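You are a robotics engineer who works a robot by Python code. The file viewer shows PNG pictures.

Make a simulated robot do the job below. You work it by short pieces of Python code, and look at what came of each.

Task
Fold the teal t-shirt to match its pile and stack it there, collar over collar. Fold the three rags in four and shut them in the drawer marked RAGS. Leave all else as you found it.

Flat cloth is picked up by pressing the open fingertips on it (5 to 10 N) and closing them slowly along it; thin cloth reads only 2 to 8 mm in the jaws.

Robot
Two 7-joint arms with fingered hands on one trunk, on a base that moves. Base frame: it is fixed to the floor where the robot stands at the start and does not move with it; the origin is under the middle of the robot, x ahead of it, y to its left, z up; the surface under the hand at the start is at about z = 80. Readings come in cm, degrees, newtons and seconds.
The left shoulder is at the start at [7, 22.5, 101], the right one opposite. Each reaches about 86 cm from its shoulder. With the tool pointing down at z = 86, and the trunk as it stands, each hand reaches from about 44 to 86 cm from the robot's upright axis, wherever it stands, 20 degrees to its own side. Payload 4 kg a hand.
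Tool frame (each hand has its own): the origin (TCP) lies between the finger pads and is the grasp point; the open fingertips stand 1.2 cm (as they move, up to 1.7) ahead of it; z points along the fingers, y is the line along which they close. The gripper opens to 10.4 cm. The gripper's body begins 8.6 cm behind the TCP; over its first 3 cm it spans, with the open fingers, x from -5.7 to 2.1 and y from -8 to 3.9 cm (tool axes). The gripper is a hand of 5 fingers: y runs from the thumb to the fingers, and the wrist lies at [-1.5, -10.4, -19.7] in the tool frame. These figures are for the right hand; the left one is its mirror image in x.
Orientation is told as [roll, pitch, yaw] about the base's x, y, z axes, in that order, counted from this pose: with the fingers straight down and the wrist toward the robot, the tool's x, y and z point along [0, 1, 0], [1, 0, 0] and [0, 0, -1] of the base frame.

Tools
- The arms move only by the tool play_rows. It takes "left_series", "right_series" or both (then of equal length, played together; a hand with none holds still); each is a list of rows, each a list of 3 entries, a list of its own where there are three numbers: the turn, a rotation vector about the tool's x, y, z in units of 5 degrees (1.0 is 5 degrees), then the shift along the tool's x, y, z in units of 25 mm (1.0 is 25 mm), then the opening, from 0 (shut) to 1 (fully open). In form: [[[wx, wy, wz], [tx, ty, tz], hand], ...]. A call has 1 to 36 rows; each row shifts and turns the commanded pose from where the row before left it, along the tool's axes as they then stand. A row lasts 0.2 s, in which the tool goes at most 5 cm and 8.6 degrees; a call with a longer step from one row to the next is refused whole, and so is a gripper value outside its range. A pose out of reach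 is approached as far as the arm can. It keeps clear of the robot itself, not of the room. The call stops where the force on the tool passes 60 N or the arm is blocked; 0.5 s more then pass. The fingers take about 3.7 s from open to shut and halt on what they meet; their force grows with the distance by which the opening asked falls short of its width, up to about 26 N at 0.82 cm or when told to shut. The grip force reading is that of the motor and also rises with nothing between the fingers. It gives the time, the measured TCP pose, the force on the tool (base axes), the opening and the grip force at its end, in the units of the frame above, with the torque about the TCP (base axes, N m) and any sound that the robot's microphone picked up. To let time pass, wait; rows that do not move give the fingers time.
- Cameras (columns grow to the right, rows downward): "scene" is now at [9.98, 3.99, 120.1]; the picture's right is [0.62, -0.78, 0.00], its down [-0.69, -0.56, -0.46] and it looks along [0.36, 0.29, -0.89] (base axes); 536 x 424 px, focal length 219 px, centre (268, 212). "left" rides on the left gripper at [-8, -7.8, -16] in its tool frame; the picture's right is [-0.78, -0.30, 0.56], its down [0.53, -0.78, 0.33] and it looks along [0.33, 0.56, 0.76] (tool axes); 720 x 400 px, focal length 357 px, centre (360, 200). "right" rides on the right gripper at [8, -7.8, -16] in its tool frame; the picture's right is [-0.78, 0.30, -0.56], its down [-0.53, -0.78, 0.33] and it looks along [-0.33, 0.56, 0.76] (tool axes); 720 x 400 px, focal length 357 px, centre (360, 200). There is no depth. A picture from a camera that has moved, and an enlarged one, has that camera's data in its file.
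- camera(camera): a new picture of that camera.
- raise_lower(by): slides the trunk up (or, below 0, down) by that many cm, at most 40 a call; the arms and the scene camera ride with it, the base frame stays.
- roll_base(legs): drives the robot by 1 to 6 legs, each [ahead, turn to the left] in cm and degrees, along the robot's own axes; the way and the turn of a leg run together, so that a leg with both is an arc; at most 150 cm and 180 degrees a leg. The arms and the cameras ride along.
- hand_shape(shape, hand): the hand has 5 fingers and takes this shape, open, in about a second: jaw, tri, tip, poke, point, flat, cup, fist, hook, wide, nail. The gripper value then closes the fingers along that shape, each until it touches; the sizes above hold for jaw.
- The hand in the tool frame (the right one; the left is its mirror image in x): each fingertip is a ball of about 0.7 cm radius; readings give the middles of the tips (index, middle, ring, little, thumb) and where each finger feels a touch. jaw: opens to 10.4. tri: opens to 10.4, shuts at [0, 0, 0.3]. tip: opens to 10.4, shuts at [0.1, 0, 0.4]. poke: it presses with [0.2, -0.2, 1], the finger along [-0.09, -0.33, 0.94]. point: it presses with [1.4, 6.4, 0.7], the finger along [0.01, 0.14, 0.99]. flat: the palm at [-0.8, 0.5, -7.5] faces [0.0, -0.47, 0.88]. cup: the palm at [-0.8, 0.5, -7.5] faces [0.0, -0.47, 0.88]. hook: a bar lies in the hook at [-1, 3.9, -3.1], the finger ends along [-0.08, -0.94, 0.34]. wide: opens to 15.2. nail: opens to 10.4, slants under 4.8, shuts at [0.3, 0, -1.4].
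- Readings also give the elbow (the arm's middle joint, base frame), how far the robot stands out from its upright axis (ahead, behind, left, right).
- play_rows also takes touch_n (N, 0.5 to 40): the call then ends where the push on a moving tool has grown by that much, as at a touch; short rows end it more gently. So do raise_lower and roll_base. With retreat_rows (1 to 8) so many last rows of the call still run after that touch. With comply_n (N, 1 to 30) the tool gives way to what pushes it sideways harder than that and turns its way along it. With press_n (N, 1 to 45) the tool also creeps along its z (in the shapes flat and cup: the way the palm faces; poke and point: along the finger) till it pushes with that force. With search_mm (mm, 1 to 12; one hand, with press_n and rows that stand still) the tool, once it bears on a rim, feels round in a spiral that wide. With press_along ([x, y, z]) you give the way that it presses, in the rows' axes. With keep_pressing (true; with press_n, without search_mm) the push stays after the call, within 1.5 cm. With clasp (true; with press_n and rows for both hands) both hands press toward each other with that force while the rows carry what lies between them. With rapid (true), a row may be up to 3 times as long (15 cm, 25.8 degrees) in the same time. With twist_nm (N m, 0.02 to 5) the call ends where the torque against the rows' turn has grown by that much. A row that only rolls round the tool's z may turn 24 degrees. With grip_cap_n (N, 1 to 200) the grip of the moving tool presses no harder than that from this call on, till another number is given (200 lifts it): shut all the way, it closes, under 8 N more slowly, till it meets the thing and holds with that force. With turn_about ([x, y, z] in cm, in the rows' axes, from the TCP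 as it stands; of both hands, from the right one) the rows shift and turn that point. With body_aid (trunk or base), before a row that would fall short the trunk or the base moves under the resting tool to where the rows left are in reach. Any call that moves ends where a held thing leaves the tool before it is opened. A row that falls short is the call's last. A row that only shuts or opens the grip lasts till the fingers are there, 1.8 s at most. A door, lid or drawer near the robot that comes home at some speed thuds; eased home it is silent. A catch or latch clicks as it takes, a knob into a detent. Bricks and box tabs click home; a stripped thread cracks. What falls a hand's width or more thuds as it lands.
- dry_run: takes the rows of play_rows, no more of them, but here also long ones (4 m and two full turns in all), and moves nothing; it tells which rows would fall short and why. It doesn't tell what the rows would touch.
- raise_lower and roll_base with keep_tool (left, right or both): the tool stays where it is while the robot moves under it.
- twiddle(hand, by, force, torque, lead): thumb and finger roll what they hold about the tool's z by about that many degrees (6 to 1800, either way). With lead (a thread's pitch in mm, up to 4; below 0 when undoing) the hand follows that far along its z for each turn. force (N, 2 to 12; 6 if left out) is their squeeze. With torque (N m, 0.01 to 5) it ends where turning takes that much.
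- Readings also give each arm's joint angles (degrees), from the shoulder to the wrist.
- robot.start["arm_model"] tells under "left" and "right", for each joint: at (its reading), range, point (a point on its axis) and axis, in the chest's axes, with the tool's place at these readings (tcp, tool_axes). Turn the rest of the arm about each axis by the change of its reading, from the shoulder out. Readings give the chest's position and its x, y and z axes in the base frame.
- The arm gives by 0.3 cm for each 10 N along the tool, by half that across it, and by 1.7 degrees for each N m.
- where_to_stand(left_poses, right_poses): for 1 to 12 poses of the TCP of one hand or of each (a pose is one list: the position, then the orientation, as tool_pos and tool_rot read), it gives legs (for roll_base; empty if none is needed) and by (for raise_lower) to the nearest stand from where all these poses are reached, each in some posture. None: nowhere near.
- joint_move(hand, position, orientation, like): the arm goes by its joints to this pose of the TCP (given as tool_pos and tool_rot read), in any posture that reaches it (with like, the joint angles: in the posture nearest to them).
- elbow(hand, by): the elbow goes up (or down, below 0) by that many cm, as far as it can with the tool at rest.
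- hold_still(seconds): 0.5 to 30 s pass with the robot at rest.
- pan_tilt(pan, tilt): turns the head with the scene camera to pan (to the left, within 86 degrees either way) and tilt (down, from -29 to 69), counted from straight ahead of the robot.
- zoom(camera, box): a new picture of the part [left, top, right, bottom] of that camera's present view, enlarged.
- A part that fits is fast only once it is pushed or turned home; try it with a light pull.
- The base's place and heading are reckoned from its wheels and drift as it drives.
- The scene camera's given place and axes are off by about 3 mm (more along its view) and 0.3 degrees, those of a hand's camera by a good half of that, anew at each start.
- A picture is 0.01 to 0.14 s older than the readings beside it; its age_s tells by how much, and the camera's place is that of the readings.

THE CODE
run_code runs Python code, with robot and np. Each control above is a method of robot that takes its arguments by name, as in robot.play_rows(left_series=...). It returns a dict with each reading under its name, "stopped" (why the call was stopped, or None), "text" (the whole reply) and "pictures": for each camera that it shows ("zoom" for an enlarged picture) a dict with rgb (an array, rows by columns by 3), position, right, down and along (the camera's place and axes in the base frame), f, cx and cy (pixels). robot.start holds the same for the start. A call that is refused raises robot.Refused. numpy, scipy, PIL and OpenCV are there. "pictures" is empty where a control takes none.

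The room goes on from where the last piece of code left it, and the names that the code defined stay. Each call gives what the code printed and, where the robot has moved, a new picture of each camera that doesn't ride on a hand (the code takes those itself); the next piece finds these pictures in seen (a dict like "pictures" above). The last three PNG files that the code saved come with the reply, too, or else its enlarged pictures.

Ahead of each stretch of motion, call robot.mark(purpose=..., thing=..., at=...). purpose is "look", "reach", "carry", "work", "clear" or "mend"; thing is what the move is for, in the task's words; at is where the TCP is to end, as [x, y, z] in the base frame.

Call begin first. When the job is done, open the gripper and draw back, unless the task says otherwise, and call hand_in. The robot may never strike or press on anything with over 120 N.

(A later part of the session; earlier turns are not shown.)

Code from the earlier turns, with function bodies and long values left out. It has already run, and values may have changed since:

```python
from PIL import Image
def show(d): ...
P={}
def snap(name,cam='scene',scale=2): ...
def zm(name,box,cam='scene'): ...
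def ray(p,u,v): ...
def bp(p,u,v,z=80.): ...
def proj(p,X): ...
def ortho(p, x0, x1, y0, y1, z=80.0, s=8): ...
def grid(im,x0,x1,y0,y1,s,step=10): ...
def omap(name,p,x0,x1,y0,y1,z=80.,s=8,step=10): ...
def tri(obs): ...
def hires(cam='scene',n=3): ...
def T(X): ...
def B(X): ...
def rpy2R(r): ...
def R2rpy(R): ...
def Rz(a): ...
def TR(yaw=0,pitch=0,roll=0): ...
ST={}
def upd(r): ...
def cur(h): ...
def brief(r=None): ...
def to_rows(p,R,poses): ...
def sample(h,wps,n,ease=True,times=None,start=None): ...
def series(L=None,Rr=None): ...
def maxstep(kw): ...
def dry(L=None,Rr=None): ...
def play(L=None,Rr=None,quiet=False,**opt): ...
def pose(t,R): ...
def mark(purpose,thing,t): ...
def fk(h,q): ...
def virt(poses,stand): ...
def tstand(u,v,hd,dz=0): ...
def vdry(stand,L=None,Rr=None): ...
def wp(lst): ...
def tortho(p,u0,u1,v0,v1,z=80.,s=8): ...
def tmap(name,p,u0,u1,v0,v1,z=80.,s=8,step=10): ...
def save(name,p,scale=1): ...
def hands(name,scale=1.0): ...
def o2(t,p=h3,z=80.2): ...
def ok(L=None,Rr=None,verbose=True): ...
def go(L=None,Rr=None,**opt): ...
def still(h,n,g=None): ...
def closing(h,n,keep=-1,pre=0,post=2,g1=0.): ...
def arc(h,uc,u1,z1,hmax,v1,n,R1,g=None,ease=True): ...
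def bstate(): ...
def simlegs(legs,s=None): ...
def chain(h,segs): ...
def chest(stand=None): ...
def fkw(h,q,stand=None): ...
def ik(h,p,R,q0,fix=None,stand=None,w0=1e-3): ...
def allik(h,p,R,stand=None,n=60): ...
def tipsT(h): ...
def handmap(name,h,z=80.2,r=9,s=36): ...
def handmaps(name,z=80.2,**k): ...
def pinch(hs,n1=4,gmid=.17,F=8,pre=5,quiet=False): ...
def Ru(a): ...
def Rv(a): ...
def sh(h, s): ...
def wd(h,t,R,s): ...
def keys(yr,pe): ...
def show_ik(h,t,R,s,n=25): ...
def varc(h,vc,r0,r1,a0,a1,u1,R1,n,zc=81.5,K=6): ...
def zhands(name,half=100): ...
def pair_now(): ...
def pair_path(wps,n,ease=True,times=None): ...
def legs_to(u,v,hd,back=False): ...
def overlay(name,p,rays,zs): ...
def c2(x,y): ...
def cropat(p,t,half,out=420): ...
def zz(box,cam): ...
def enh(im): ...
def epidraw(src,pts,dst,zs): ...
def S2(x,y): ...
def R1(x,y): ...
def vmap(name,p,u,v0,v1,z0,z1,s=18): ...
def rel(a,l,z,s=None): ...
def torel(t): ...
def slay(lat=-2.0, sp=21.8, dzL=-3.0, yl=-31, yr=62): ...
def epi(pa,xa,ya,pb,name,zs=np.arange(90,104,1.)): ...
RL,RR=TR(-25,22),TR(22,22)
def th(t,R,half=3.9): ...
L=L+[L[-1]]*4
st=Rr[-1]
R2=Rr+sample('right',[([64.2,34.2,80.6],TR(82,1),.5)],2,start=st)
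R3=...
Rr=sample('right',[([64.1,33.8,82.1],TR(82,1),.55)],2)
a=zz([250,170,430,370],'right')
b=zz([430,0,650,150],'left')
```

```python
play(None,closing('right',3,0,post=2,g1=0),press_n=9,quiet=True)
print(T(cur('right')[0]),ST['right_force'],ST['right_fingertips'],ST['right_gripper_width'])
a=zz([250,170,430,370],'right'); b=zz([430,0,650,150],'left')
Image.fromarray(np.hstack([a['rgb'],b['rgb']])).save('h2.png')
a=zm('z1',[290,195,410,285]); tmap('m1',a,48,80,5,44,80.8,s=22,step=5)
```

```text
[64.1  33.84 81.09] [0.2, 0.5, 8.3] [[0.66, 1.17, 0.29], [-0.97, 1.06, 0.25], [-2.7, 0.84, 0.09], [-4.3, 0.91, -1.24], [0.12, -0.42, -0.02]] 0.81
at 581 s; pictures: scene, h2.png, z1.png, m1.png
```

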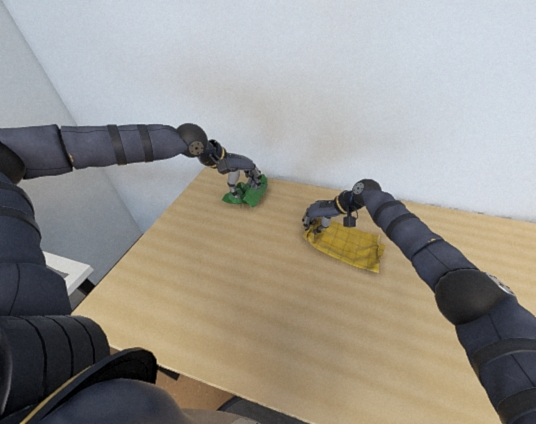

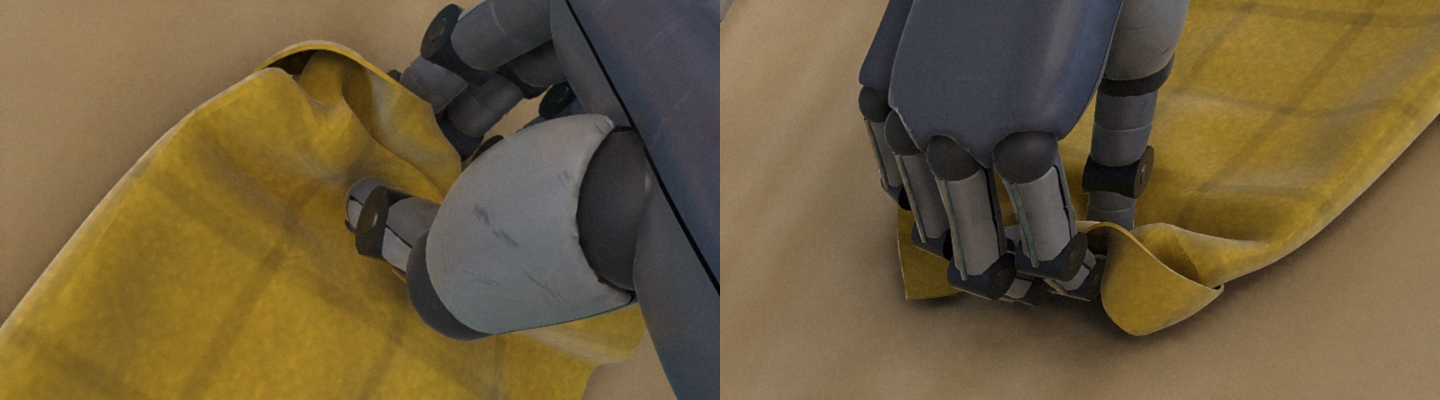

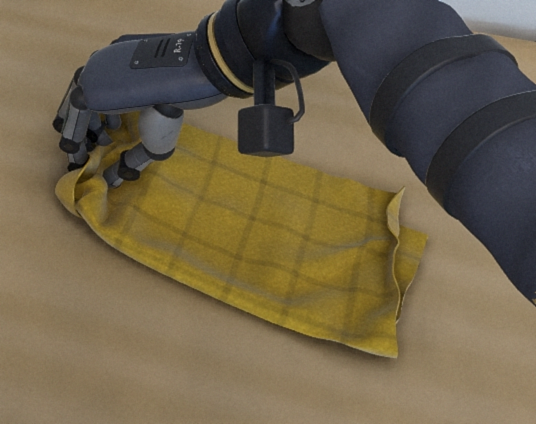

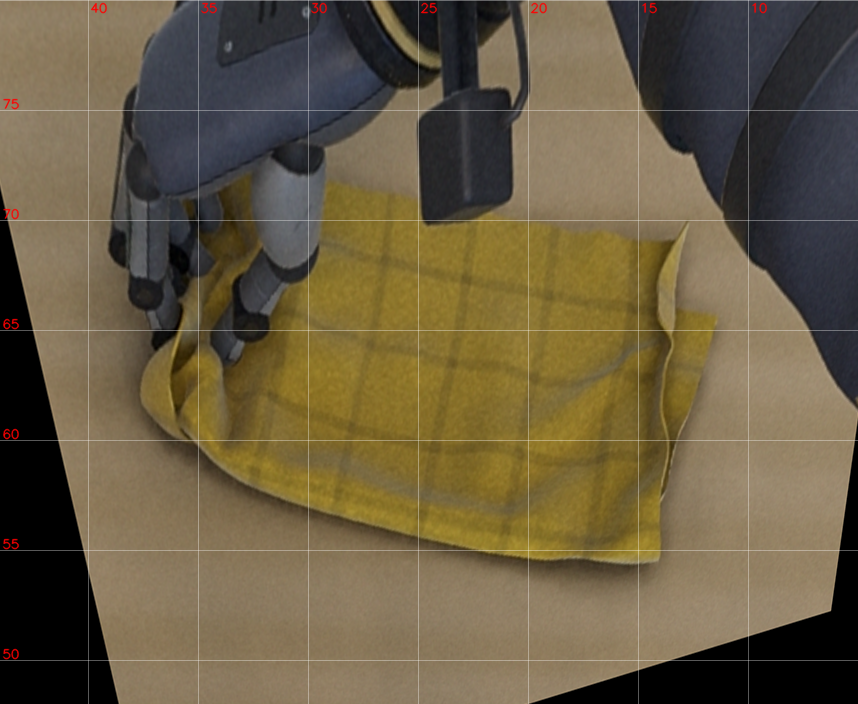

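```python
mark('work','yellow rag',[61.8,19.3,83.6])
Rr=sample('right',[([63.8,32.2,86],TR(82,3),0),([63.0,26.6,89.3],TR(82,14),0),([62.2,21.3,87],TR(82,30),0),([61.8,19.3,83.8],TR(82,40),0)],15,times=[1,2.3,3.6,4.6])
go(None,Rr)
a=zz([170,120,510,400],'right'); b=zz([430,0,720,150],'left')
Image.fromarray(np.hstack([a['rgb'],b['rgb']])).save('h2.png')
a=zm('z1',[315,205,405,285]); tmap('m1',a,48,80,5,44,81.3,s=22,step=5); print(ST['right_fingertips'])
```

```text
t 584.4 stopped None base [-11.02, 30.9, 16.6] chest z 115.2
  left T [61.02 55.97 95.97] rot [ -0.3  -4.9 -34.9] F [-1.5, 0.1, -1.4] w 4.98 ff 0.0 elb [ 27.  82. 120.] q [113, 64, -120, 102, 93, -37, 7]
  right T [61.81 19.28 83.35] rot [  0.  -39.8  82. ] F [1.4, 1.2, -0.5] w 0.57 ff 26.7 elb [30. -3. 96.] q [50, 21, -41, 46, 121, -75, -93]
  > right joints allow a turn about the tool's z of: [50.0, -20.0]
[[0.89, 1.31, 0.4], [-1.11, 1.08, 0.39], [-2.84, 0.7, 0.09], [-4.28, 0.82, -1.3], [0.18, -0.28, -0.02]]
at 584 s; pictures: scene, h2.png, z1.png, m1.png
```

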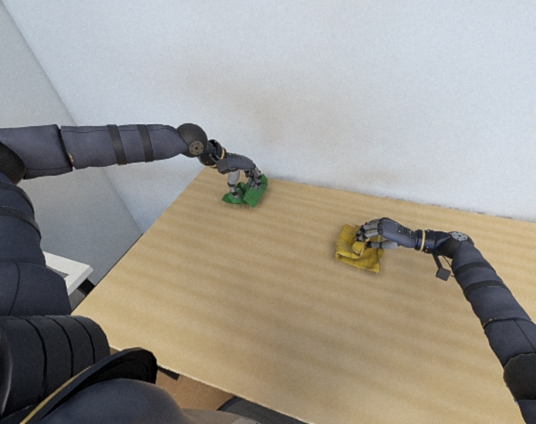

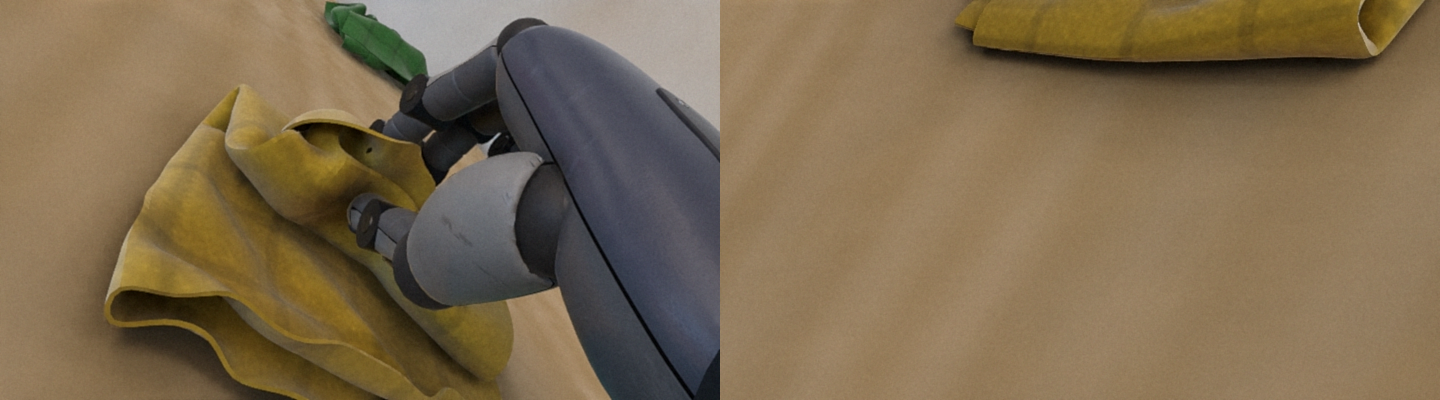

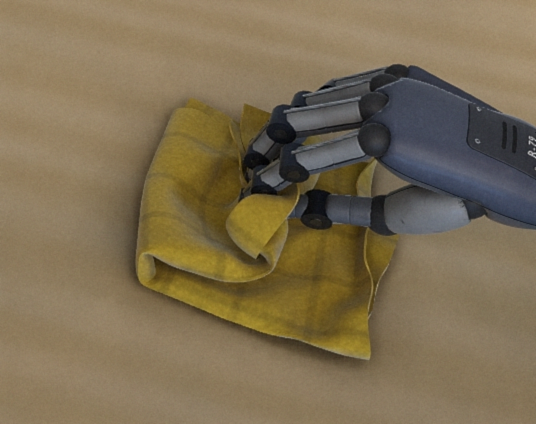

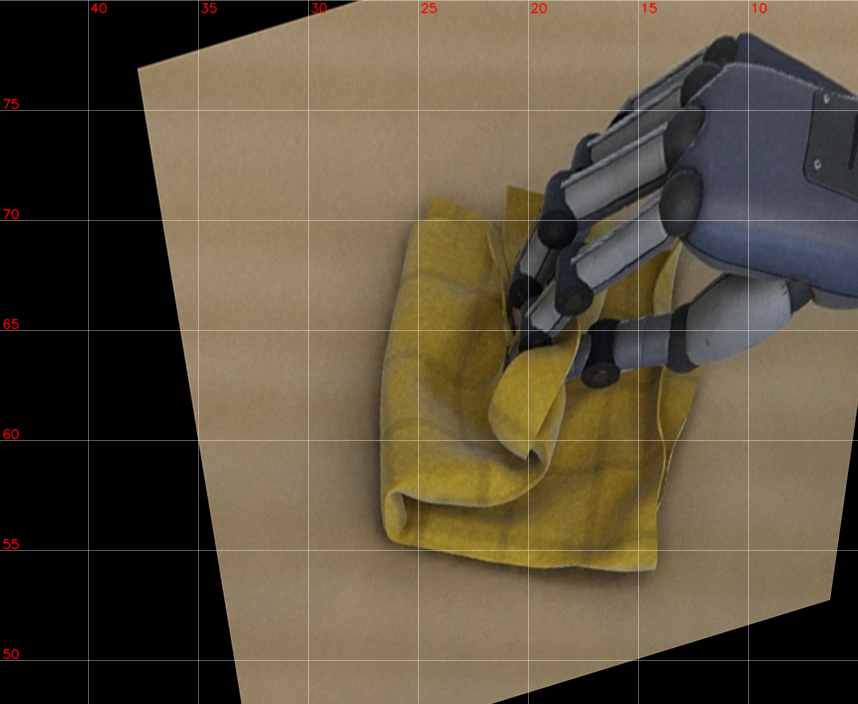

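```python
mark('clear','yellow rag',[60.5,10,86])
t0=T(cur('right')[0])
Rr=chain('right',[([(t0+[0,-0.2,0.7],None,.22)],5),([(t0+[-.8,-5.0,0.9],None,.22),(t0+[-1.3,-8.5,2.4],None,.25)],7)])
go(None,Rr)
a=zz([120,100,510,400],'right'); b=zz([430,0,720,150],'left')
Image.fromarray(np.hstack([a['rgb'],b['rgb']])).save('h2.png')
a=zm('z1',[315,205,405,285]); tmap('m1',a,48,80,5,44,81.3,s=22,step=5)
```

```text
t 587.2 stopped None base [-11.02, 30.9, 16.6] chest z 115.21
  left T [61.01 55.95 95.97] rot [ -0.3  -4.9 -34.9] F [-1.8, 0.1, -1.4] w 4.98 ff 0.1 elb [ 27.  82. 120.] q [113, 64, -120, 102, 93, -37, 7]
  right T [60.5  10.72 85.74] rot [  0.  -39.8  82. ] F [1.4, 1.0, -0.3] w 2.75 ff 0.0 elb [28. -7. 98.] q [52, 29, -39, 46, 124, -83, -93]
  > right joints allow a turn about the tool's z of: [60.0, -20.0]
at 587 s; pictures: scene, h2.png, z1.png, m1.png
```

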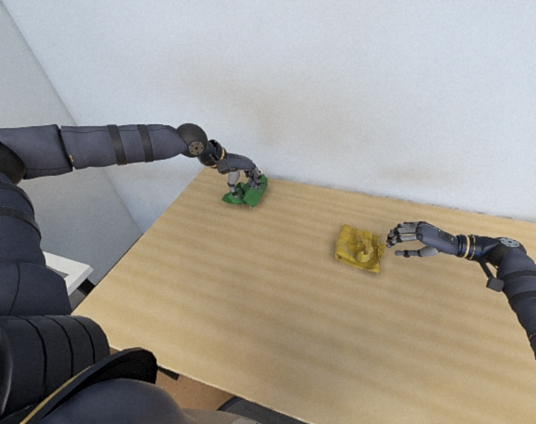

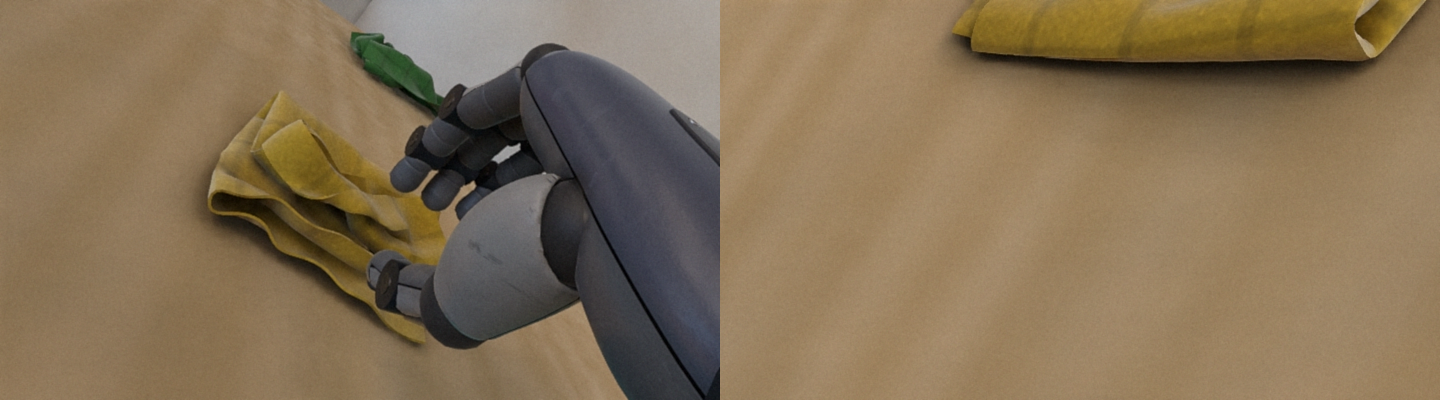

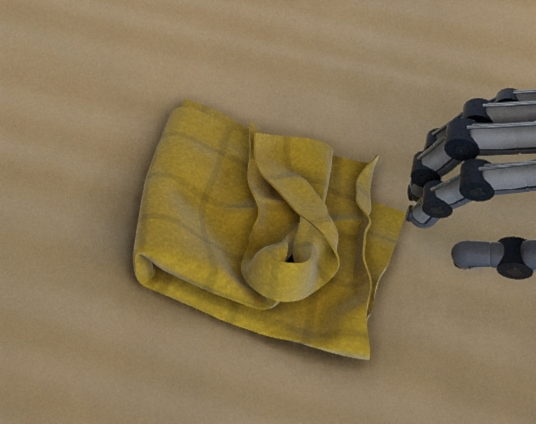

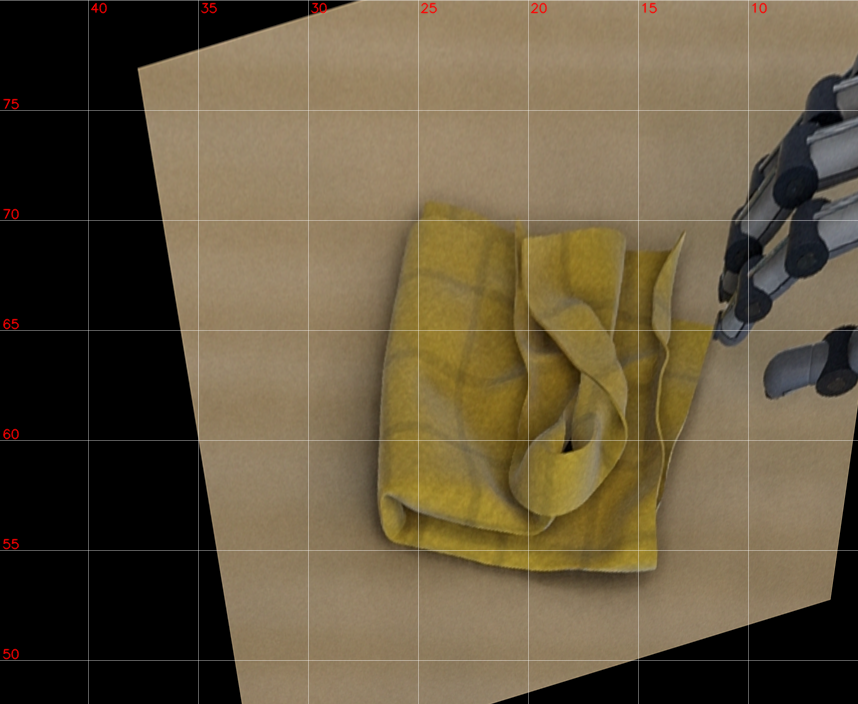

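```python
mark('reach','yellow rag',[62.0,24.9,81.3])
Rr=sample('right',[([61,14.5,89],TR(83,24),.34),([61.9,24,88],TR(84,2),.44),([62.0,24.9,83.4],TR(84,-2),.44)],13)
go(None,Rr)
handmap('h1','right',81.2)
a=zz([200,120,480,400],'right'); Image.fromarray(a['rgb']).save('h2.png'); print(tipsT('right'))
```

```text
t 590.2 stopped None base [-11.02, 30.9, 16.6] chest z 115.27
  left T [61.02 55.96 95.97] rot [ -0.3  -4.9 -34.9] F [-1.8, 0.3, -1.6] w 4.98 ff 0.1 elb [ 27.  82. 120.] q [112, 64, -120, 102, 93, -37, 8]
  right T [62.   24.97 83.37] rot [ 0.2  2.  84. ] F [1.5, 1.4, 0.0] w 4.54 ff 0.0 elb [ 35.   0. 104.] q [67, 15, -66, 57, 91, -71, -57]
  > right joints allow a turn about the tool's z of: [180.0, -30.0]
[[61.72 28.05 82.95]
 [63.4  27.87 82.79]
 [65.11 27.68 83.26]
 [66.52 27.74 84.53]
 [61.69 21.91 83.35]]
at 590 s; pictures: scene, h1.png, h2.png
```

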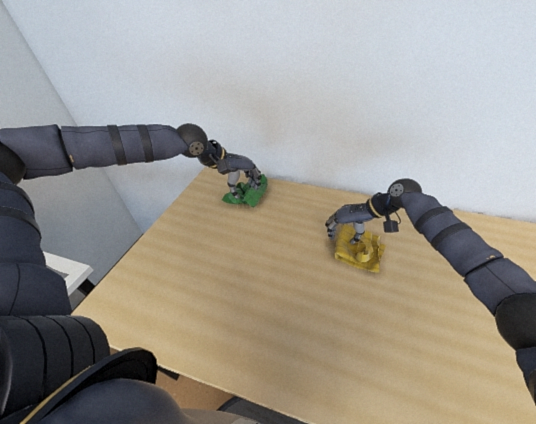

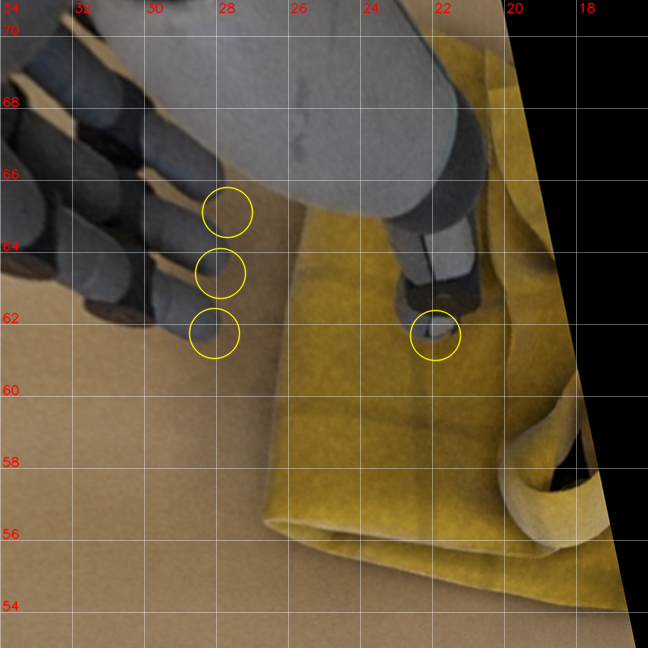

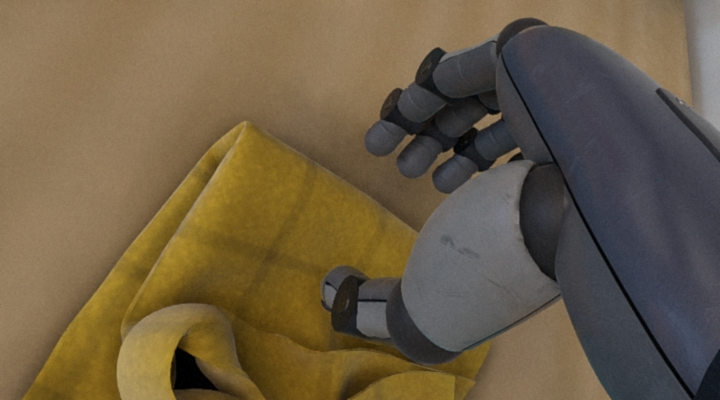

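```python
Rr=sample('right',[([61.9,24.4,82.2],TR(84,-2),.44)],2)
go(None,Rr,quiet=True)
play(None,still('right',5),press_n=8,keep_pressing=True,quiet=True)
print(T(cur('right')[0]),ST['right_force'],ST['right_fingertips'])
play(None,closing('right',8,-0.5,post=2,g1=0),press_n=8,quiet=True)
print(T(cur('right')[0]),ST['right_force'],ST['right_fingertips'],ST['right_gripper_width'])
a0=zz([170,120,510,400],'right')
assert ST['right_gripper_width']>.65
mark('carry','yellow rag',[10,-56,69])
Rr=sample('right',[([61.3,22,89],TR(80,5),0),([55,14,100],TR(55,25),0)],10)
go(None,Rr)
a=zz([60,80,510,400],'right'); Image.fromarray(np.hstack([a0['rgb'],a['rgb']])).save('h2.png')
zm('z1',[350,170,480,300]); print(ST['right_fingertips'])
```

```text
[61.91 24.42 81.25] [1.1, 0.9, 8.2] [[0.59, 2.92, 0.43], [-1.07, 2.9, 0.46], [-2.8, 3.02, -0.01], [-4.2, 3.19, -1.29], [-0.05, -3.08, 0.3]]
[61.73 23.42 81.22] [-1.1, 2.9, 8.7] [[0.53, 1.48, 0.37], [-1.12, 1.32, 0.37], [-2.79, 0.89, 0.1], [-4.19, 0.96, -1.19], [0.18, -0.2, -0.15]] 1.22
t 597.4 stopped None base [-11.02, 30.9, 16.6] chest z 115.23
  left T [61.02 55.97 95.96] rot [ -0.3  -4.9 -34.9] F [-0.5, 0.9, -1.3] w 4.98 ff 0.0 elb [ 27.  82. 120.] q [113, 64, -120, 102, 93, -37, 7]
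  right T [55.04 13.9  99.58] rot [ -0.6 -24.6  55.4] F [2.0, 1.7, -1.5] w 0.53 ff 25.7 elb [ 21. -18. 104.] q [54, 54, -46, 106, 95, -50, -24]
  > right joints allow a turn about the tool's z of: [170.0, -160.0]
[[1.08, 1.41, 0.51], [-1.06, 1.26, 0.45], [-2.65, 0.51, 0.07], [-4.3, 0.65, -1.22], [0.28, -0.13, -0.14]]
at 598 s; pictures: scene, h2.png, z1.png
```

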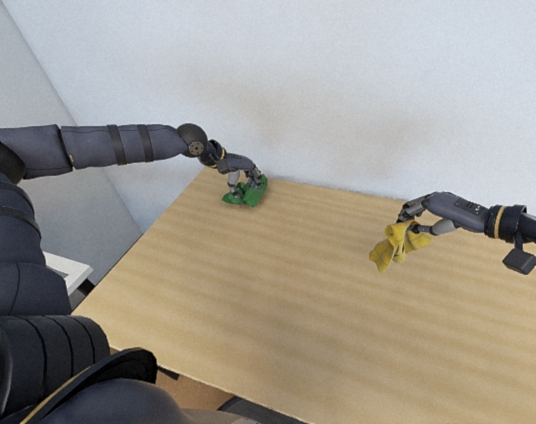

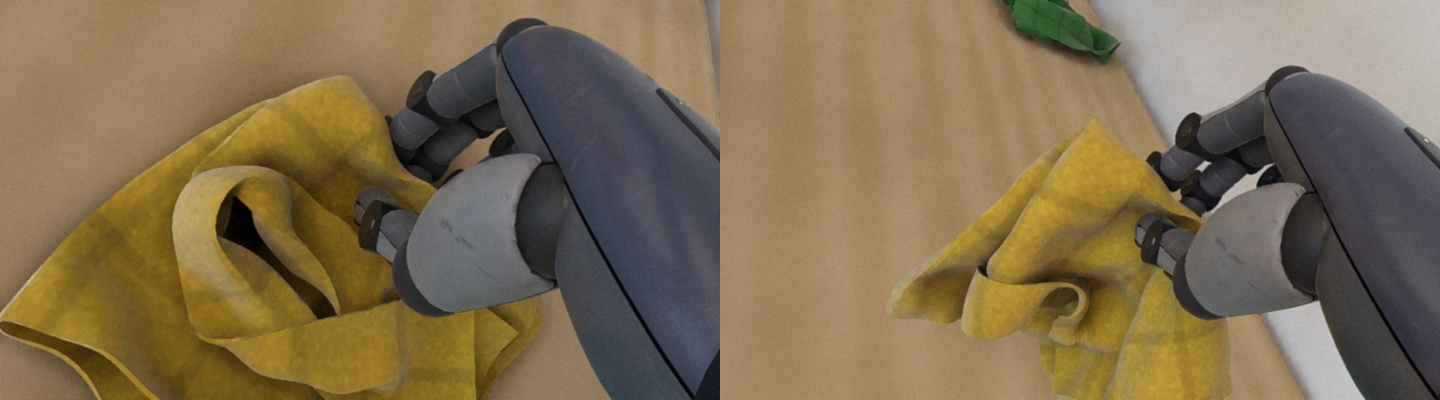

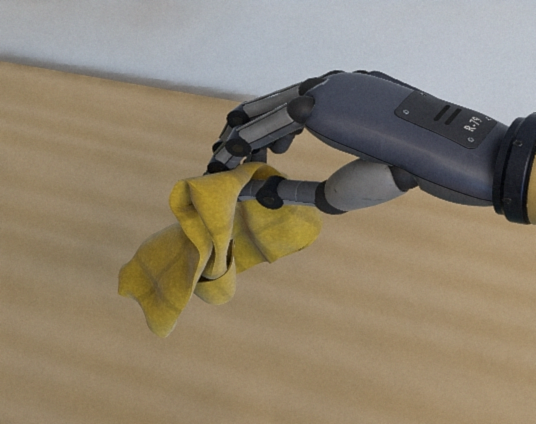

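```python
Rr=sample('right',[([36,-14,99],TR(10,12),0),([17,-35,95],TR(-45,6),0),([7,-43,86],TR(-90,4),0)],26)
full=Rr+sample('right',[([8,-46,79],TR(-90,4),0),([10,-51,73],TR(-90,4),0),([11.5,-56.5,68.8],TR(-90,4),0)],9,start=Rr[-1])
print(ok(None,full))
go(None,Rr)
a=robot.camera(camera='right')['pictures']['right']; P['dr']=a; Image.fromarray(a['rgb']).resize((1440,800),Image.LANCZOS).save('h2.png')
tmap('m1',a,-20,30,-75,-20,67,s=14,step=5)
```

```text
True
t 605.7 stopped None base [-11.02, 30.9, 16.6] chest z 115.25
  left T [61.02 55.95 95.97] rot [ -0.3  -4.9 -34.9] F [-1.2, 0.6, -1.1] w 4.98 ff 0.1 elb [ 27.  82. 120.] q [113, 64, -120, 102, 93, -37, 7]
  right T [  6.85 -42.82  85.98] rot [ -0.3  -4.1 -90. ] F [-0.4, 2.3, -0.6] w 0.02 ff 26.5 elb [ 11. -18. 132.] q [-24, 128, -77, 106, 158, 23, 31]
  > right joints allow a turn about the tool's z of: [160.0, -360.0]
at 606 s; pictures: scene, h2.png, m1.png
```

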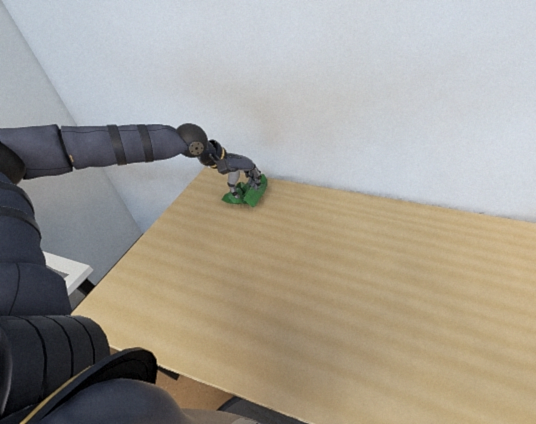

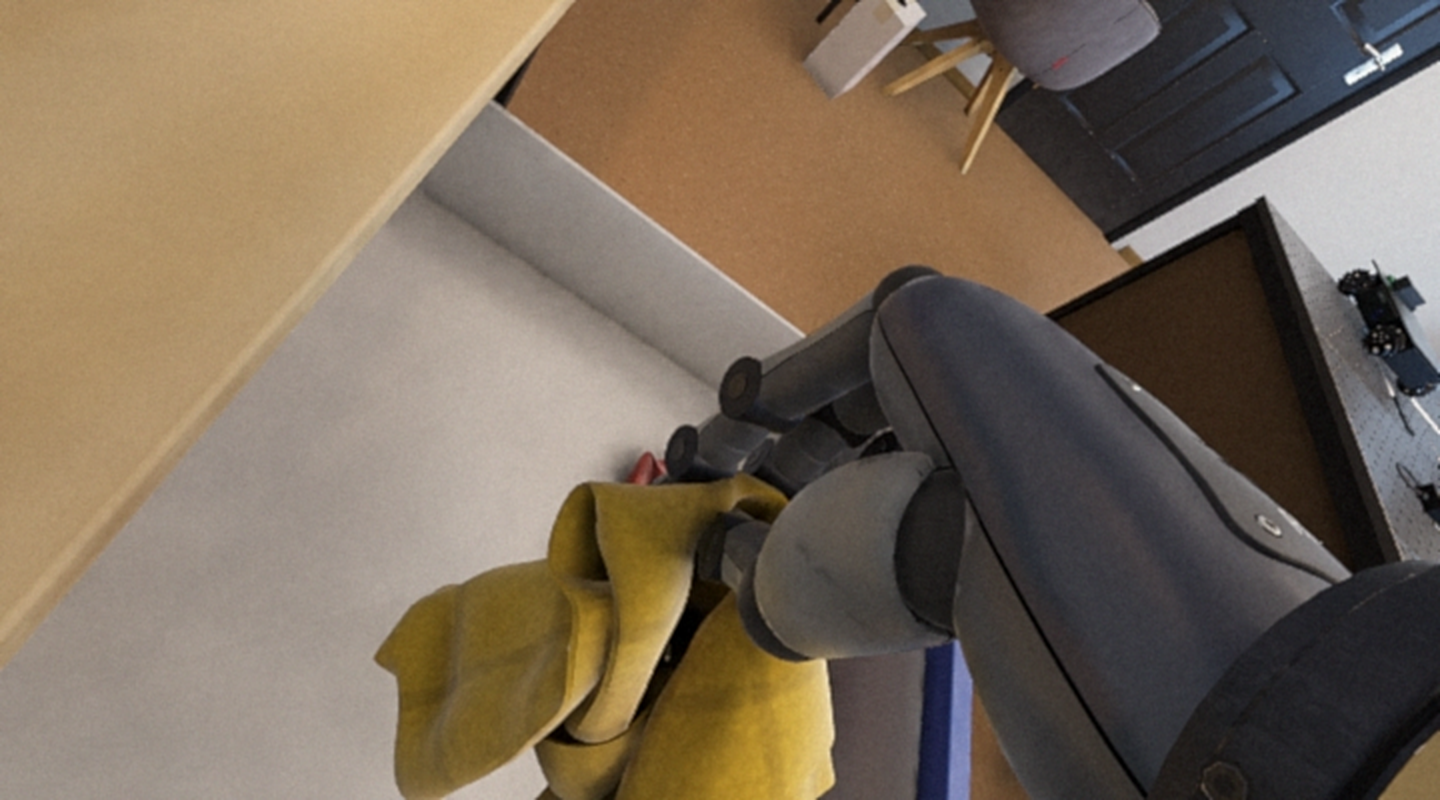

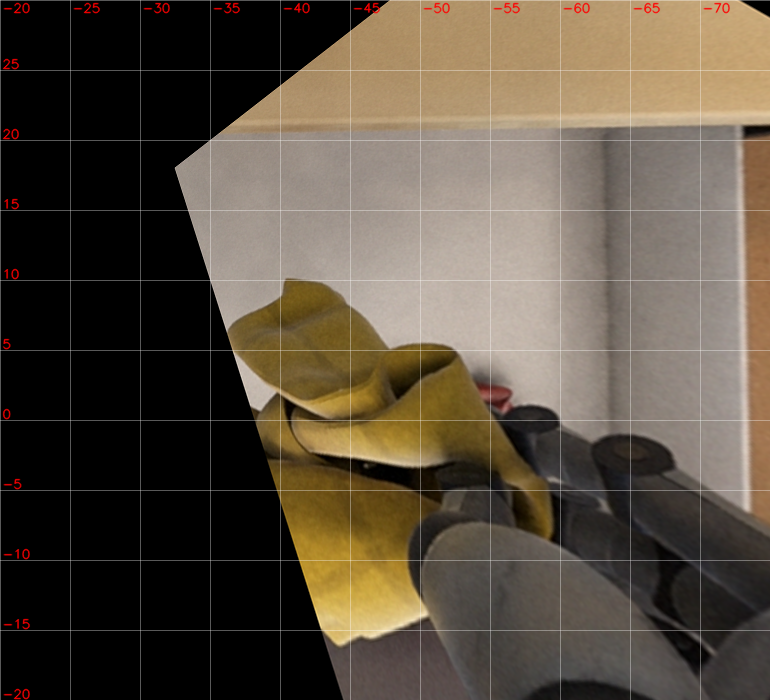

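```python
print(cur('right'))
hands('y_hold')
```

```text
(array([ 21.87, -37.45,  85.98]), array([[ 0.93,  0.36,  0.02],
       [ 0.36, -0.93, -0.07],
       [-0.01,  0.07, -1.  ]]))
at 606 s; pictures: y_hold.png
```

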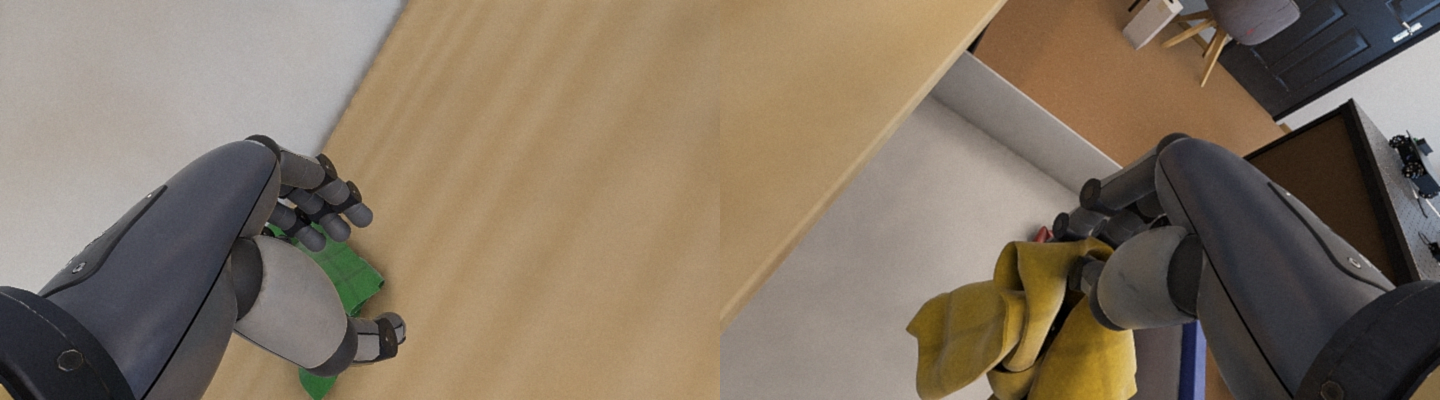

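```python
zm('y_hold_z',[150,180,480,400],'right')
print(T(P['y_holdR']['position']))
print(tipsT('right'))
```

```text
[ 14.86 -34.03 101.25]
[[  8.   -43.37  85.71]
 [  5.49 -44.12  85.52]
 [  4.08 -43.09  86.  ]
 [  2.61 -43.01  87.26]
 [  6.36 -43.14  86.18]]
at 606 s; pictures: y_hold_z.png
```

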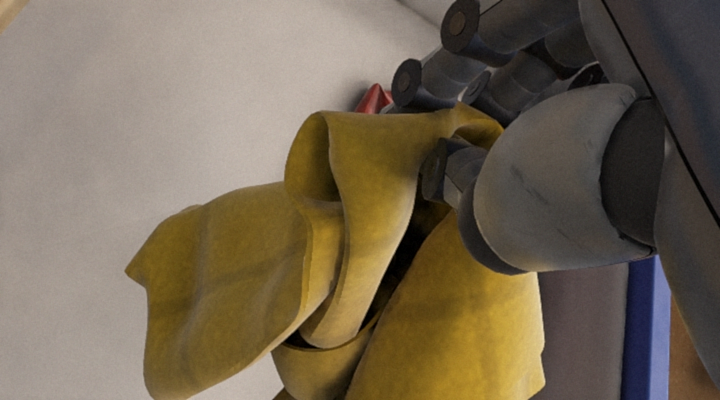

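```python
R=TR(-90,4)
Rr=sample('right',[((8.5,-43.5,80.5),R,0),((10,-50,74),R,0),((11,-57,69.3),R,0)],16)
mark('carry','yellow rag',(11,-57,69.3))
r=go(None,Rr)
hands('y_laid')
handmap('y_laid_map','right',68,r=16,s=20)
```

```text
NOT OK ['right hand would fall short: row 12, 13, 14, 15 (row 12: joint 1, 5 at its end (1 is at the shoulder); short by 1.1 cm and 0.0 degrees; another posture of the arm reaches the last pose; with body_aid the robot looks for a place from which the rows are in reach)']
Traceback (most recent call last):
  File "code206", line 4, in <module>
    r=go(None,Rr)
  File "code13", line 9, in go
    if not ok(L,Rr): raise RuntimeError('dry run failed')
                     ^^^^^^^^^^^^^^^^^^^^^^^^^^^^^^^^^^^^
RuntimeError: dry run failed
at 606 s; pictures: scene
```

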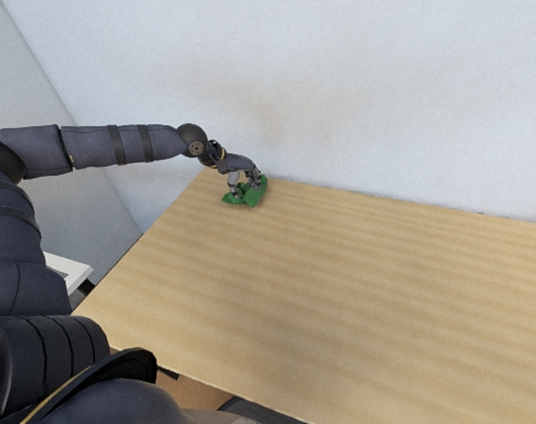

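```python
for yaw,pit in [(-90,4),(-85,4),(-95,4),(-90,8),(-90,12),(-80,8)]:
    for end in [(11.5,-56.5,69.0),(11,-56.5,69.0),(10.5,-56.5,69.0)]:
        R=TR(yaw,pit)
        Rr=sample('right',[((8.5,-44,80),R,0),((10,-50,74),R,0),(end,R,0)],16)
        r=robot.dry_run(**series(None,Rr))
        print(yaw,pit,end,[l for l in r['text'].split('\n') if 'short' in l])
print(ST['text'])
```

```text
-90 4 (11.5, -56.5, 69.0) ['right hand would fall short: row 12, 13, 14, 15 (row 12: joint 1, 5 at its end (1 is at the shoulder); short by 1.4 cm and 0.0 degrees; another posture of the arm reaches the last pose; with body_aid the robot looks for a place from which the rows are in reach)']
-90 4 (11, -56.5, 69.0) ['right hand would fall short: row 12, 13, 14, 15 (row 12: joint 1, 5 at its end (1 is at the shoulder); short by 1.1 cm and 0.0 degrees; another posture of the arm reaches the last pose; with body_aid the robot looks for a place from which the rows are in reach)']
-90 4 (10.5, -56.5, 69.0) ['right hand would fall short: row 12, 13, 14, 15 (row 12: joint 1, 5 at its end (1 is at the shoulder); short by 1.0 cm and 0.0 degrees; another posture of the arm reaches the last pose; with body_aid the robot looks for a place from which the rows are in reach)']
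-85 4 (11.5, -56.5, 69.0) ['right hand would fall short: row 13, 14, 15 (row 13: joint 1, 5 at its end (1 is at the shoulder); short by 1.4 cm and 0.0 degrees; another posture of the arm reaches the last pose; with body_aid the robot looks for a place from which the rows are in reach)']
-85 4 (11, -56.5, 69.0) ['right hand would fall short: row 13, 14, 15 (row 13: joint 1, 5 at its end (1 is at the shoulder); short by 1.3 cm and 0.0 degrees; another posture of the arm reaches the last pose; with body_aid the robot looks for a place from which the rows are in reach)']
-85 4 (10.5, -56.5, 69.0) ['right hand would fall short: row 13, 14, 15 (row 13: joint 1, 5 at its end (1 is at the shoulder); short by 1.1 cm and 0.0 degrees; another posture of the arm reaches the last pose; with body_aid the robot looks for a place from which the rows are in reach)']
-95 4 (11.5, -56.5, 69.0) ['right hand would fall short: row 11, 12, 13, 14, 15 (row 11: joint 1, 5 at its end (1 is at the shoulder); short by 1.9 cm and 1.0 degrees; another posture of the arm reaches the last pose; with body_aid the robot looks for a place from which the rows are in reach)']
-95 4 (11, -56.5, 69.0) ['right hand would fall short: row 11, 12, 13, 14, 15 (row 11: joint 1, 5 at its end (1 is at the shoulder); short by 1.9 cm and 0.0 degrees; another posture of the arm reaches the last pose; with body_aid the robot looks for a place from which the rows are in reach)']
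-95 4 (10.5, -56.5, 69.0) ['right hand would fall short: row 11, 12, 13, 14, 15 (row 11: joint 1, 5 at its end (1 is at the shoulder); short by 1.9 cm and 0.0 degrees; another posture of the arm reaches the last pose; with body_aid the robot looks for a place from which the rows are in reach)']
-90 8 (11.5, -56.5, 69.0) ['right hand would fall short: row 11, 12, 13, 14, 16 (row 11: joint 1, 5 at its end (1 is at the shoulder); short by 2.0 cm and 1.0 degrees; another posture of the arm reaches the last pose; with body_aid the robot looks for a place from which the rows are in reach)']
-90 8 (11, -56.5, 69.0) ['right hand would fall short: row 11, 13, 14, 16 (row 11: joint 1, 5 at its end (1 is at the shoulder); short by 1.9 cm and 1.0 degrees; another posture of the arm reaches the last pose; with body_aid the robot looks for a place from which the rows are in reach)']
-90 8 (10.5, -56.5, 69.0) ['right hand would fall short: row 11, 13, 14 (row 11: joint 1, 5 at its end (1 is at the shoulder); short by 1.9 cm and 1.0 degrees; another posture of the arm reaches the last pose; with body_aid the robot looks for a place from which the rows are in reach)']
-90 12 (11.5, -56.5, 69.0) ['right hand would fall short: row 6, 9, 11, 13, 15 (row 6: joint 1, 5 at its end (1 is at the shoulder); short by 0.9 cm and 1.0 degrees; another posture of the arm reaches the last pose; with body_aid the robot looks for a place from which the rows are in reach)']
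-90 12 (11, -56.5, 69.0) ['right hand would fall short: row 6, 8, 11, 13, 15 (row 6: joint 1, 5 at its end (1 is at the shoulder); short by 0.9 cm and 1.0 degrees; another posture of the arm reaches the last pose; with body_aid the robot looks for a place from which the rows are in reach)']
-90 12 (10.5, -56.5, 69.0) ['right hand would fall short: row 6, 8, 11, 13, 15 (row 6: joint 1, 5 at its end (1 is at the shoulder); short by 0.9 cm and 1.0 degrees; another posture of the arm reaches the last pose; with body_aid the robot looks for a place from which the rows are in reach)']
-80 8 (11.5, -56.5, 69.0) ['right hand would fall short: row 13, 14, 15 (row 13: joint 1, 5 at its end (1 is at the shoulder); short by 0.4 cm and 0.0 degrees; another posture of the arm reaches the last pose; with body_aid the robot looks for a place from which the rows are in reach)']
-80 8 (11, -56.5, 69.0) ['right hand would fall short: row 14, 15 (row 14: joint 1, 5 at its end (1 is at the shoulder); short by 1.6 cm and 0.0 degrees; another posture of the arm reaches the last pose; with body_aid the robot looks for a place from which the rows are in reach)']
-80 8 (10.5, -56.5, 69.0) ['right hand would fall short: row 14, 15 (row 14: joint 1, 5 at its end (1 is at the shoulder); short by 1.5 cm and 0.0 degrees; another posture of the arm reaches the last pose; with body_aid the robot looks for a place from which the rows are in reach)']
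Traceback (most recent call last):
  File "code207", line 7, in <module>
    print(ST['text'])
          ~~^^^^^^^^
KeyError: 'text'
at 606 s; pictures: scene
```

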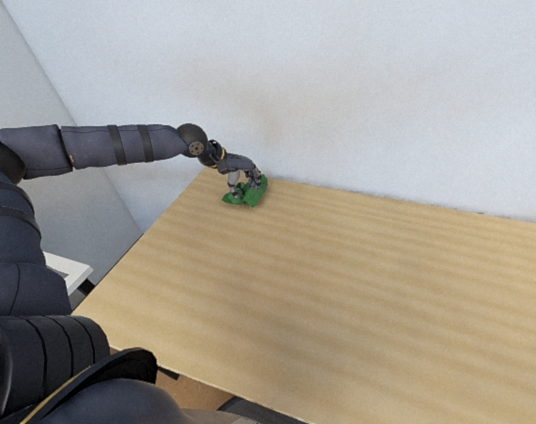

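```python
print([ (j['range']) for j in robot.start['arm_model']['right']['joints']] if 'joints' in robot.start['arm_model']['right'] else robot.start['arm_model']['right'])
show_ik('right',(6.85,-42.8,86),TR(-90,4),None)
show_ik('right',(11,-56.5,69),TR(-90,4),None)
print({k:v for k,v in ST.items() if 'elbow' in k or 'joint' in k or 'chest' in k})
```

```text
{'at': [113.19, 10.21, -77.79, 105.99, -100.66, 102.84, -86.85], 'range': [[-66.0, 170.0], [-23.0, 147.0], [-147.0, 147.0], [2.0, 144.0], [-164.0, 164.0], [-115.0, 115.0], [-172.0, 172.0]], 'point': [[6.99, -15.52, 0.0], [6.99, -22.52, 0.0], [15.94, -24.28, 3.84], [36.99, -26.45, 13.32], [37.02, -16.6, 15.66], [33.31, 3.92, 18.74], [36.62, 3.92, 14.34]], 'axis': [[0.0, -1.0, -0.0002], [0.394, 0.0002, -0.9191], [0.9046, -0.1773, 0.3877], [-0.4195, -0.2084, 0.8835], [-0.1762, 0.9735, 0.1459], [-0.7975, -0.0543, -0.6009], [0.6018, 0.0003, -0.7986]], 'slides': [False, False, False, False, False, False, False], 'tcp': [43.75, 5.43, -0.99], 'tool_axes': [[0.0003, 1.0, 0.0006], [1.0, -0.0003, 0.0], [0.0, 0.0006, -1.0]]}
right (6.85, -42.8, 86)
     [ 41.  26.  98. 106. -24. -82. -37.] [23. -8. 93.]
     [ 47.  27. 100. 106. 153.  80. 138.] [25. -9. 95.]
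     [ 57.  29. 103. 106. -32. -74. -51.] [ 28. -10. 100.]
     [ 69.  31. 105. 106. 143.  68. 120.] [ 29. -11. 105.]
     [ 71.  32. 106. 106. -37. -67. -62.] [ 29. -11. 106.]
     [ 94.  38. 109. 106. -43. -53. -81.] [ 29. -14. 116.]
     [109.  42. 109. 106. 136.  44.  87.] [ 26. -16. 122.]
     [111.  42. 109. 106. -44. -43. -95.] [ 25. -16. 123.]
right (11, -56.5, 69)
     [ 35.  44. 113.  43. -34. -38. -25.] [ 16. -15.  96.]
     [ 39.  45. 119.  43. 141.  36. 151.] [ 17. -16.  97.]
     [ 49.  50. 133.  43. -51. -30. -41.] [ 18. -18. 101.]
     [  51.   81. -136.   43.   87.   -5.   91.] [  7. -23. 110.]
     [  57.   80. -147.   43.  -90.    3.  -88.] [  8. -23. 110.]
{'left_joint angles': [112.6, 64.2, -119.9, 102.0, 92.8, -37.2, 7.4], 'left_elbow': [-4.3, 86.3, 120.4], 'right_joint angles': [-23.9, 128.5, -77.3, 105.5, 158.4, 22.6, 31.4], 'right_elbow': [17.2, -12.6, 132.5], 'chest position': [-11.08, 30.77, 115.25], 'chest axes': [[0.9602, 0.2793, -0.0003], [-0.2793, 0.9602, 0.0], [0.0003, 0.0, 1.0]], "left joints allow a turn about the tool's z of": [160.0, -170.0], "right joints allow a turn about the tool's z of": [160.0, -360.0]}
at 606 s; pictures: none, as the robot has not moved
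```

```python
for D in [5,6,7]:
    R=TR(-90,4)
    Rr=sample('right',[((9,-49.5,74.3+D),R,0),((11,-56.8,69.2+D),R,0)],12)
    r=robot.dry_run(**series(None,Rr))
    print(D,[l for l in r['text'].split('\n') if 'short' in l])
print(r['text'])
```

```text
5 ['right hand would fall short: row 12 (row 12: joint 1, 5 at its end (1 is at the shoulder); short by 0.5 cm and 0.0 degrees; another posture of the arm reaches the last pose; with body_aid the robot looks for a place from which the rows are in reach)']
6 []
7 []
every row is in reach
right fingertips at the last pose, as now bent (base frame): [[31.9, -49.0, 75.9], [29.9, -50.6, 75.6], [28.2, -50.2, 76.1], [26.8, -50.6, 77.4], [30.4, -49.3, 76.3]]
at 606 s; pictures: scene
```

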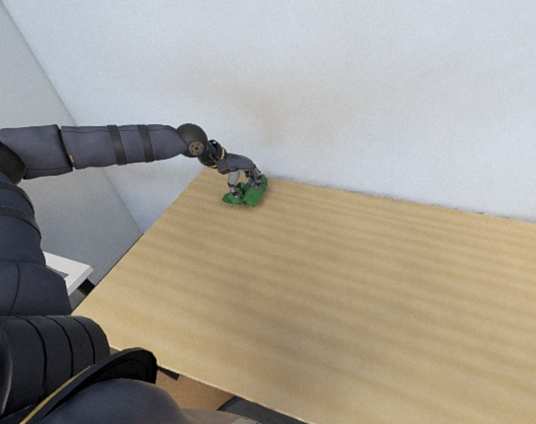

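```python
mark('carry','yellow rag',(11,-56.8,69.3))
r=robot.raise_lower(by=-7,keep_tool='both'); upd(r); brief(r)
R=TR(-90,4)
Rr=sample('right',[((9.8,-43.8,80.3),R,0),((10.6,-50,74),R,0),((11,-56.8,69.3),R,0)],16)
r=go(None,Rr)
hands('y_laid')
handmap('y_laid_map','right',68,r=16,s=20)
```

```text
t 608.0 stopped None base [-11.02, 30.9, 16.6] chest z 108.22
  left T [61.   55.97 96.05] rot [ -0.3  -4.9 -34.9] F [-0.7, 0.8, -1.2] w 4.98 ff 0.0 elb [ 27.  82. 115.] q [119, 64, -116, 101, 99, -46, 5]
  right T [  6.82 -42.8   86.04] rot [ -0.3  -4.1 -90. ] F [0.6, 0.9, 0.3] w 0.02 ff 25.9 elb [ 10. -14. 131.] q [-14, 138, -83, 108, 152, 14, 33]
t 612.1 stopped None base [-11.02, 30.9, 16.6] chest z 108.33
  left T [61.   55.96 95.98] rot [ -0.3  -4.9 -34.9] F [-1.0, 1.3, -1.1] w 4.98 ff 0.0 elb [ 27.  82. 115.] q [119, 64, -116, 101, 99, -46, 5]
  right T [ 10.92 -56.65  69.21] rot [  0.1  -3.9 -89.9] F [1.1, 1.7, 1.2] w 0.02 ff 25.9 elb [  9. -23. 110.] q [-58, 103, -37, 56, 144, 0, 43]
  > right joints allow a turn about the tool's z of: [0.0, 0.0]
at 612 s; pictures: scene, y_laid.png, y_laid_map.png
```

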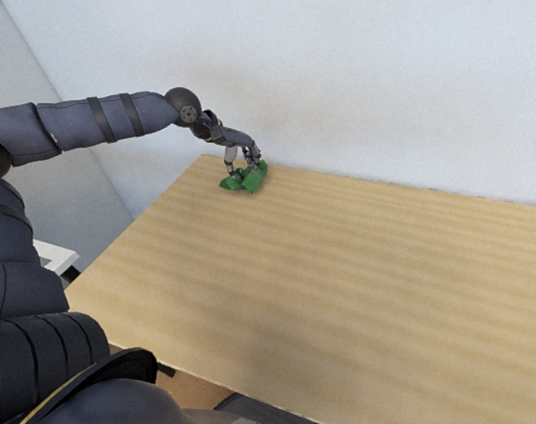

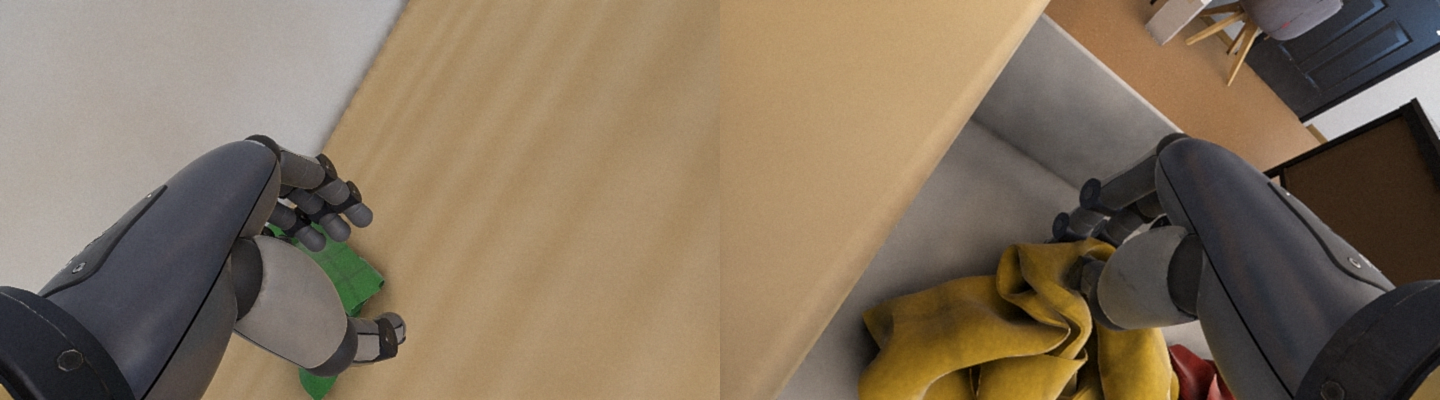

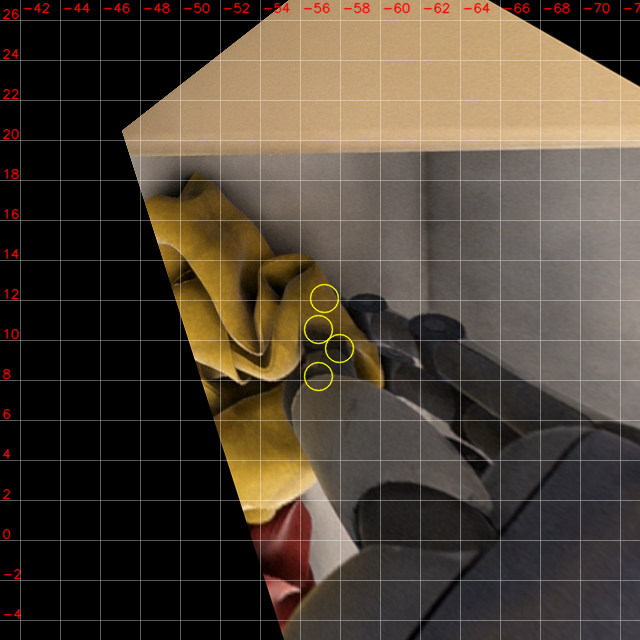

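```python
R=TR(-90,4)
Rr=chain('right',[([((10.9,-56.3,69.4),R,.15),((10.9,-55.7,69.8),R,.3)],7),([((10.6,-55.3,73),R,.3),((9,-50,80),R,.3),((7,-42,86),R,.3)],12)])
mark('clear','yellow rag',(7,-42,86))
r=go(None,Rr)
hands('y_rel')
tmap('y_rel_map',P['y_relR'],-14,22,-66,-30,68,20,2)
```

```text
t 616.5 stopped None base [-11.02, 30.9, 16.6] chest z 108.21
  left T [61.01 55.91 95.98] rot [ -0.3  -4.9 -34.9] F [-0.1, 0.8, -0.2] w 4.98 ff 0.1 elb [ 27.  82. 115.] q [119, 64, -116, 101, 99, -46, 5]
  right T [  7.12 -42.    85.94] rot [  0.1  -3.9 -90. ] F [2.0, 1.0, 0.8] w 3.17 ff 0.0 elb [ 13. -14. 130.] q [-22, 140, -82, 110, 139, 19, 52]
  > right joints allow a turn about the tool's z of: [160.0, -330.0]
at 617 s; pictures: scene, y_rel.png, y_rel_map.png
```

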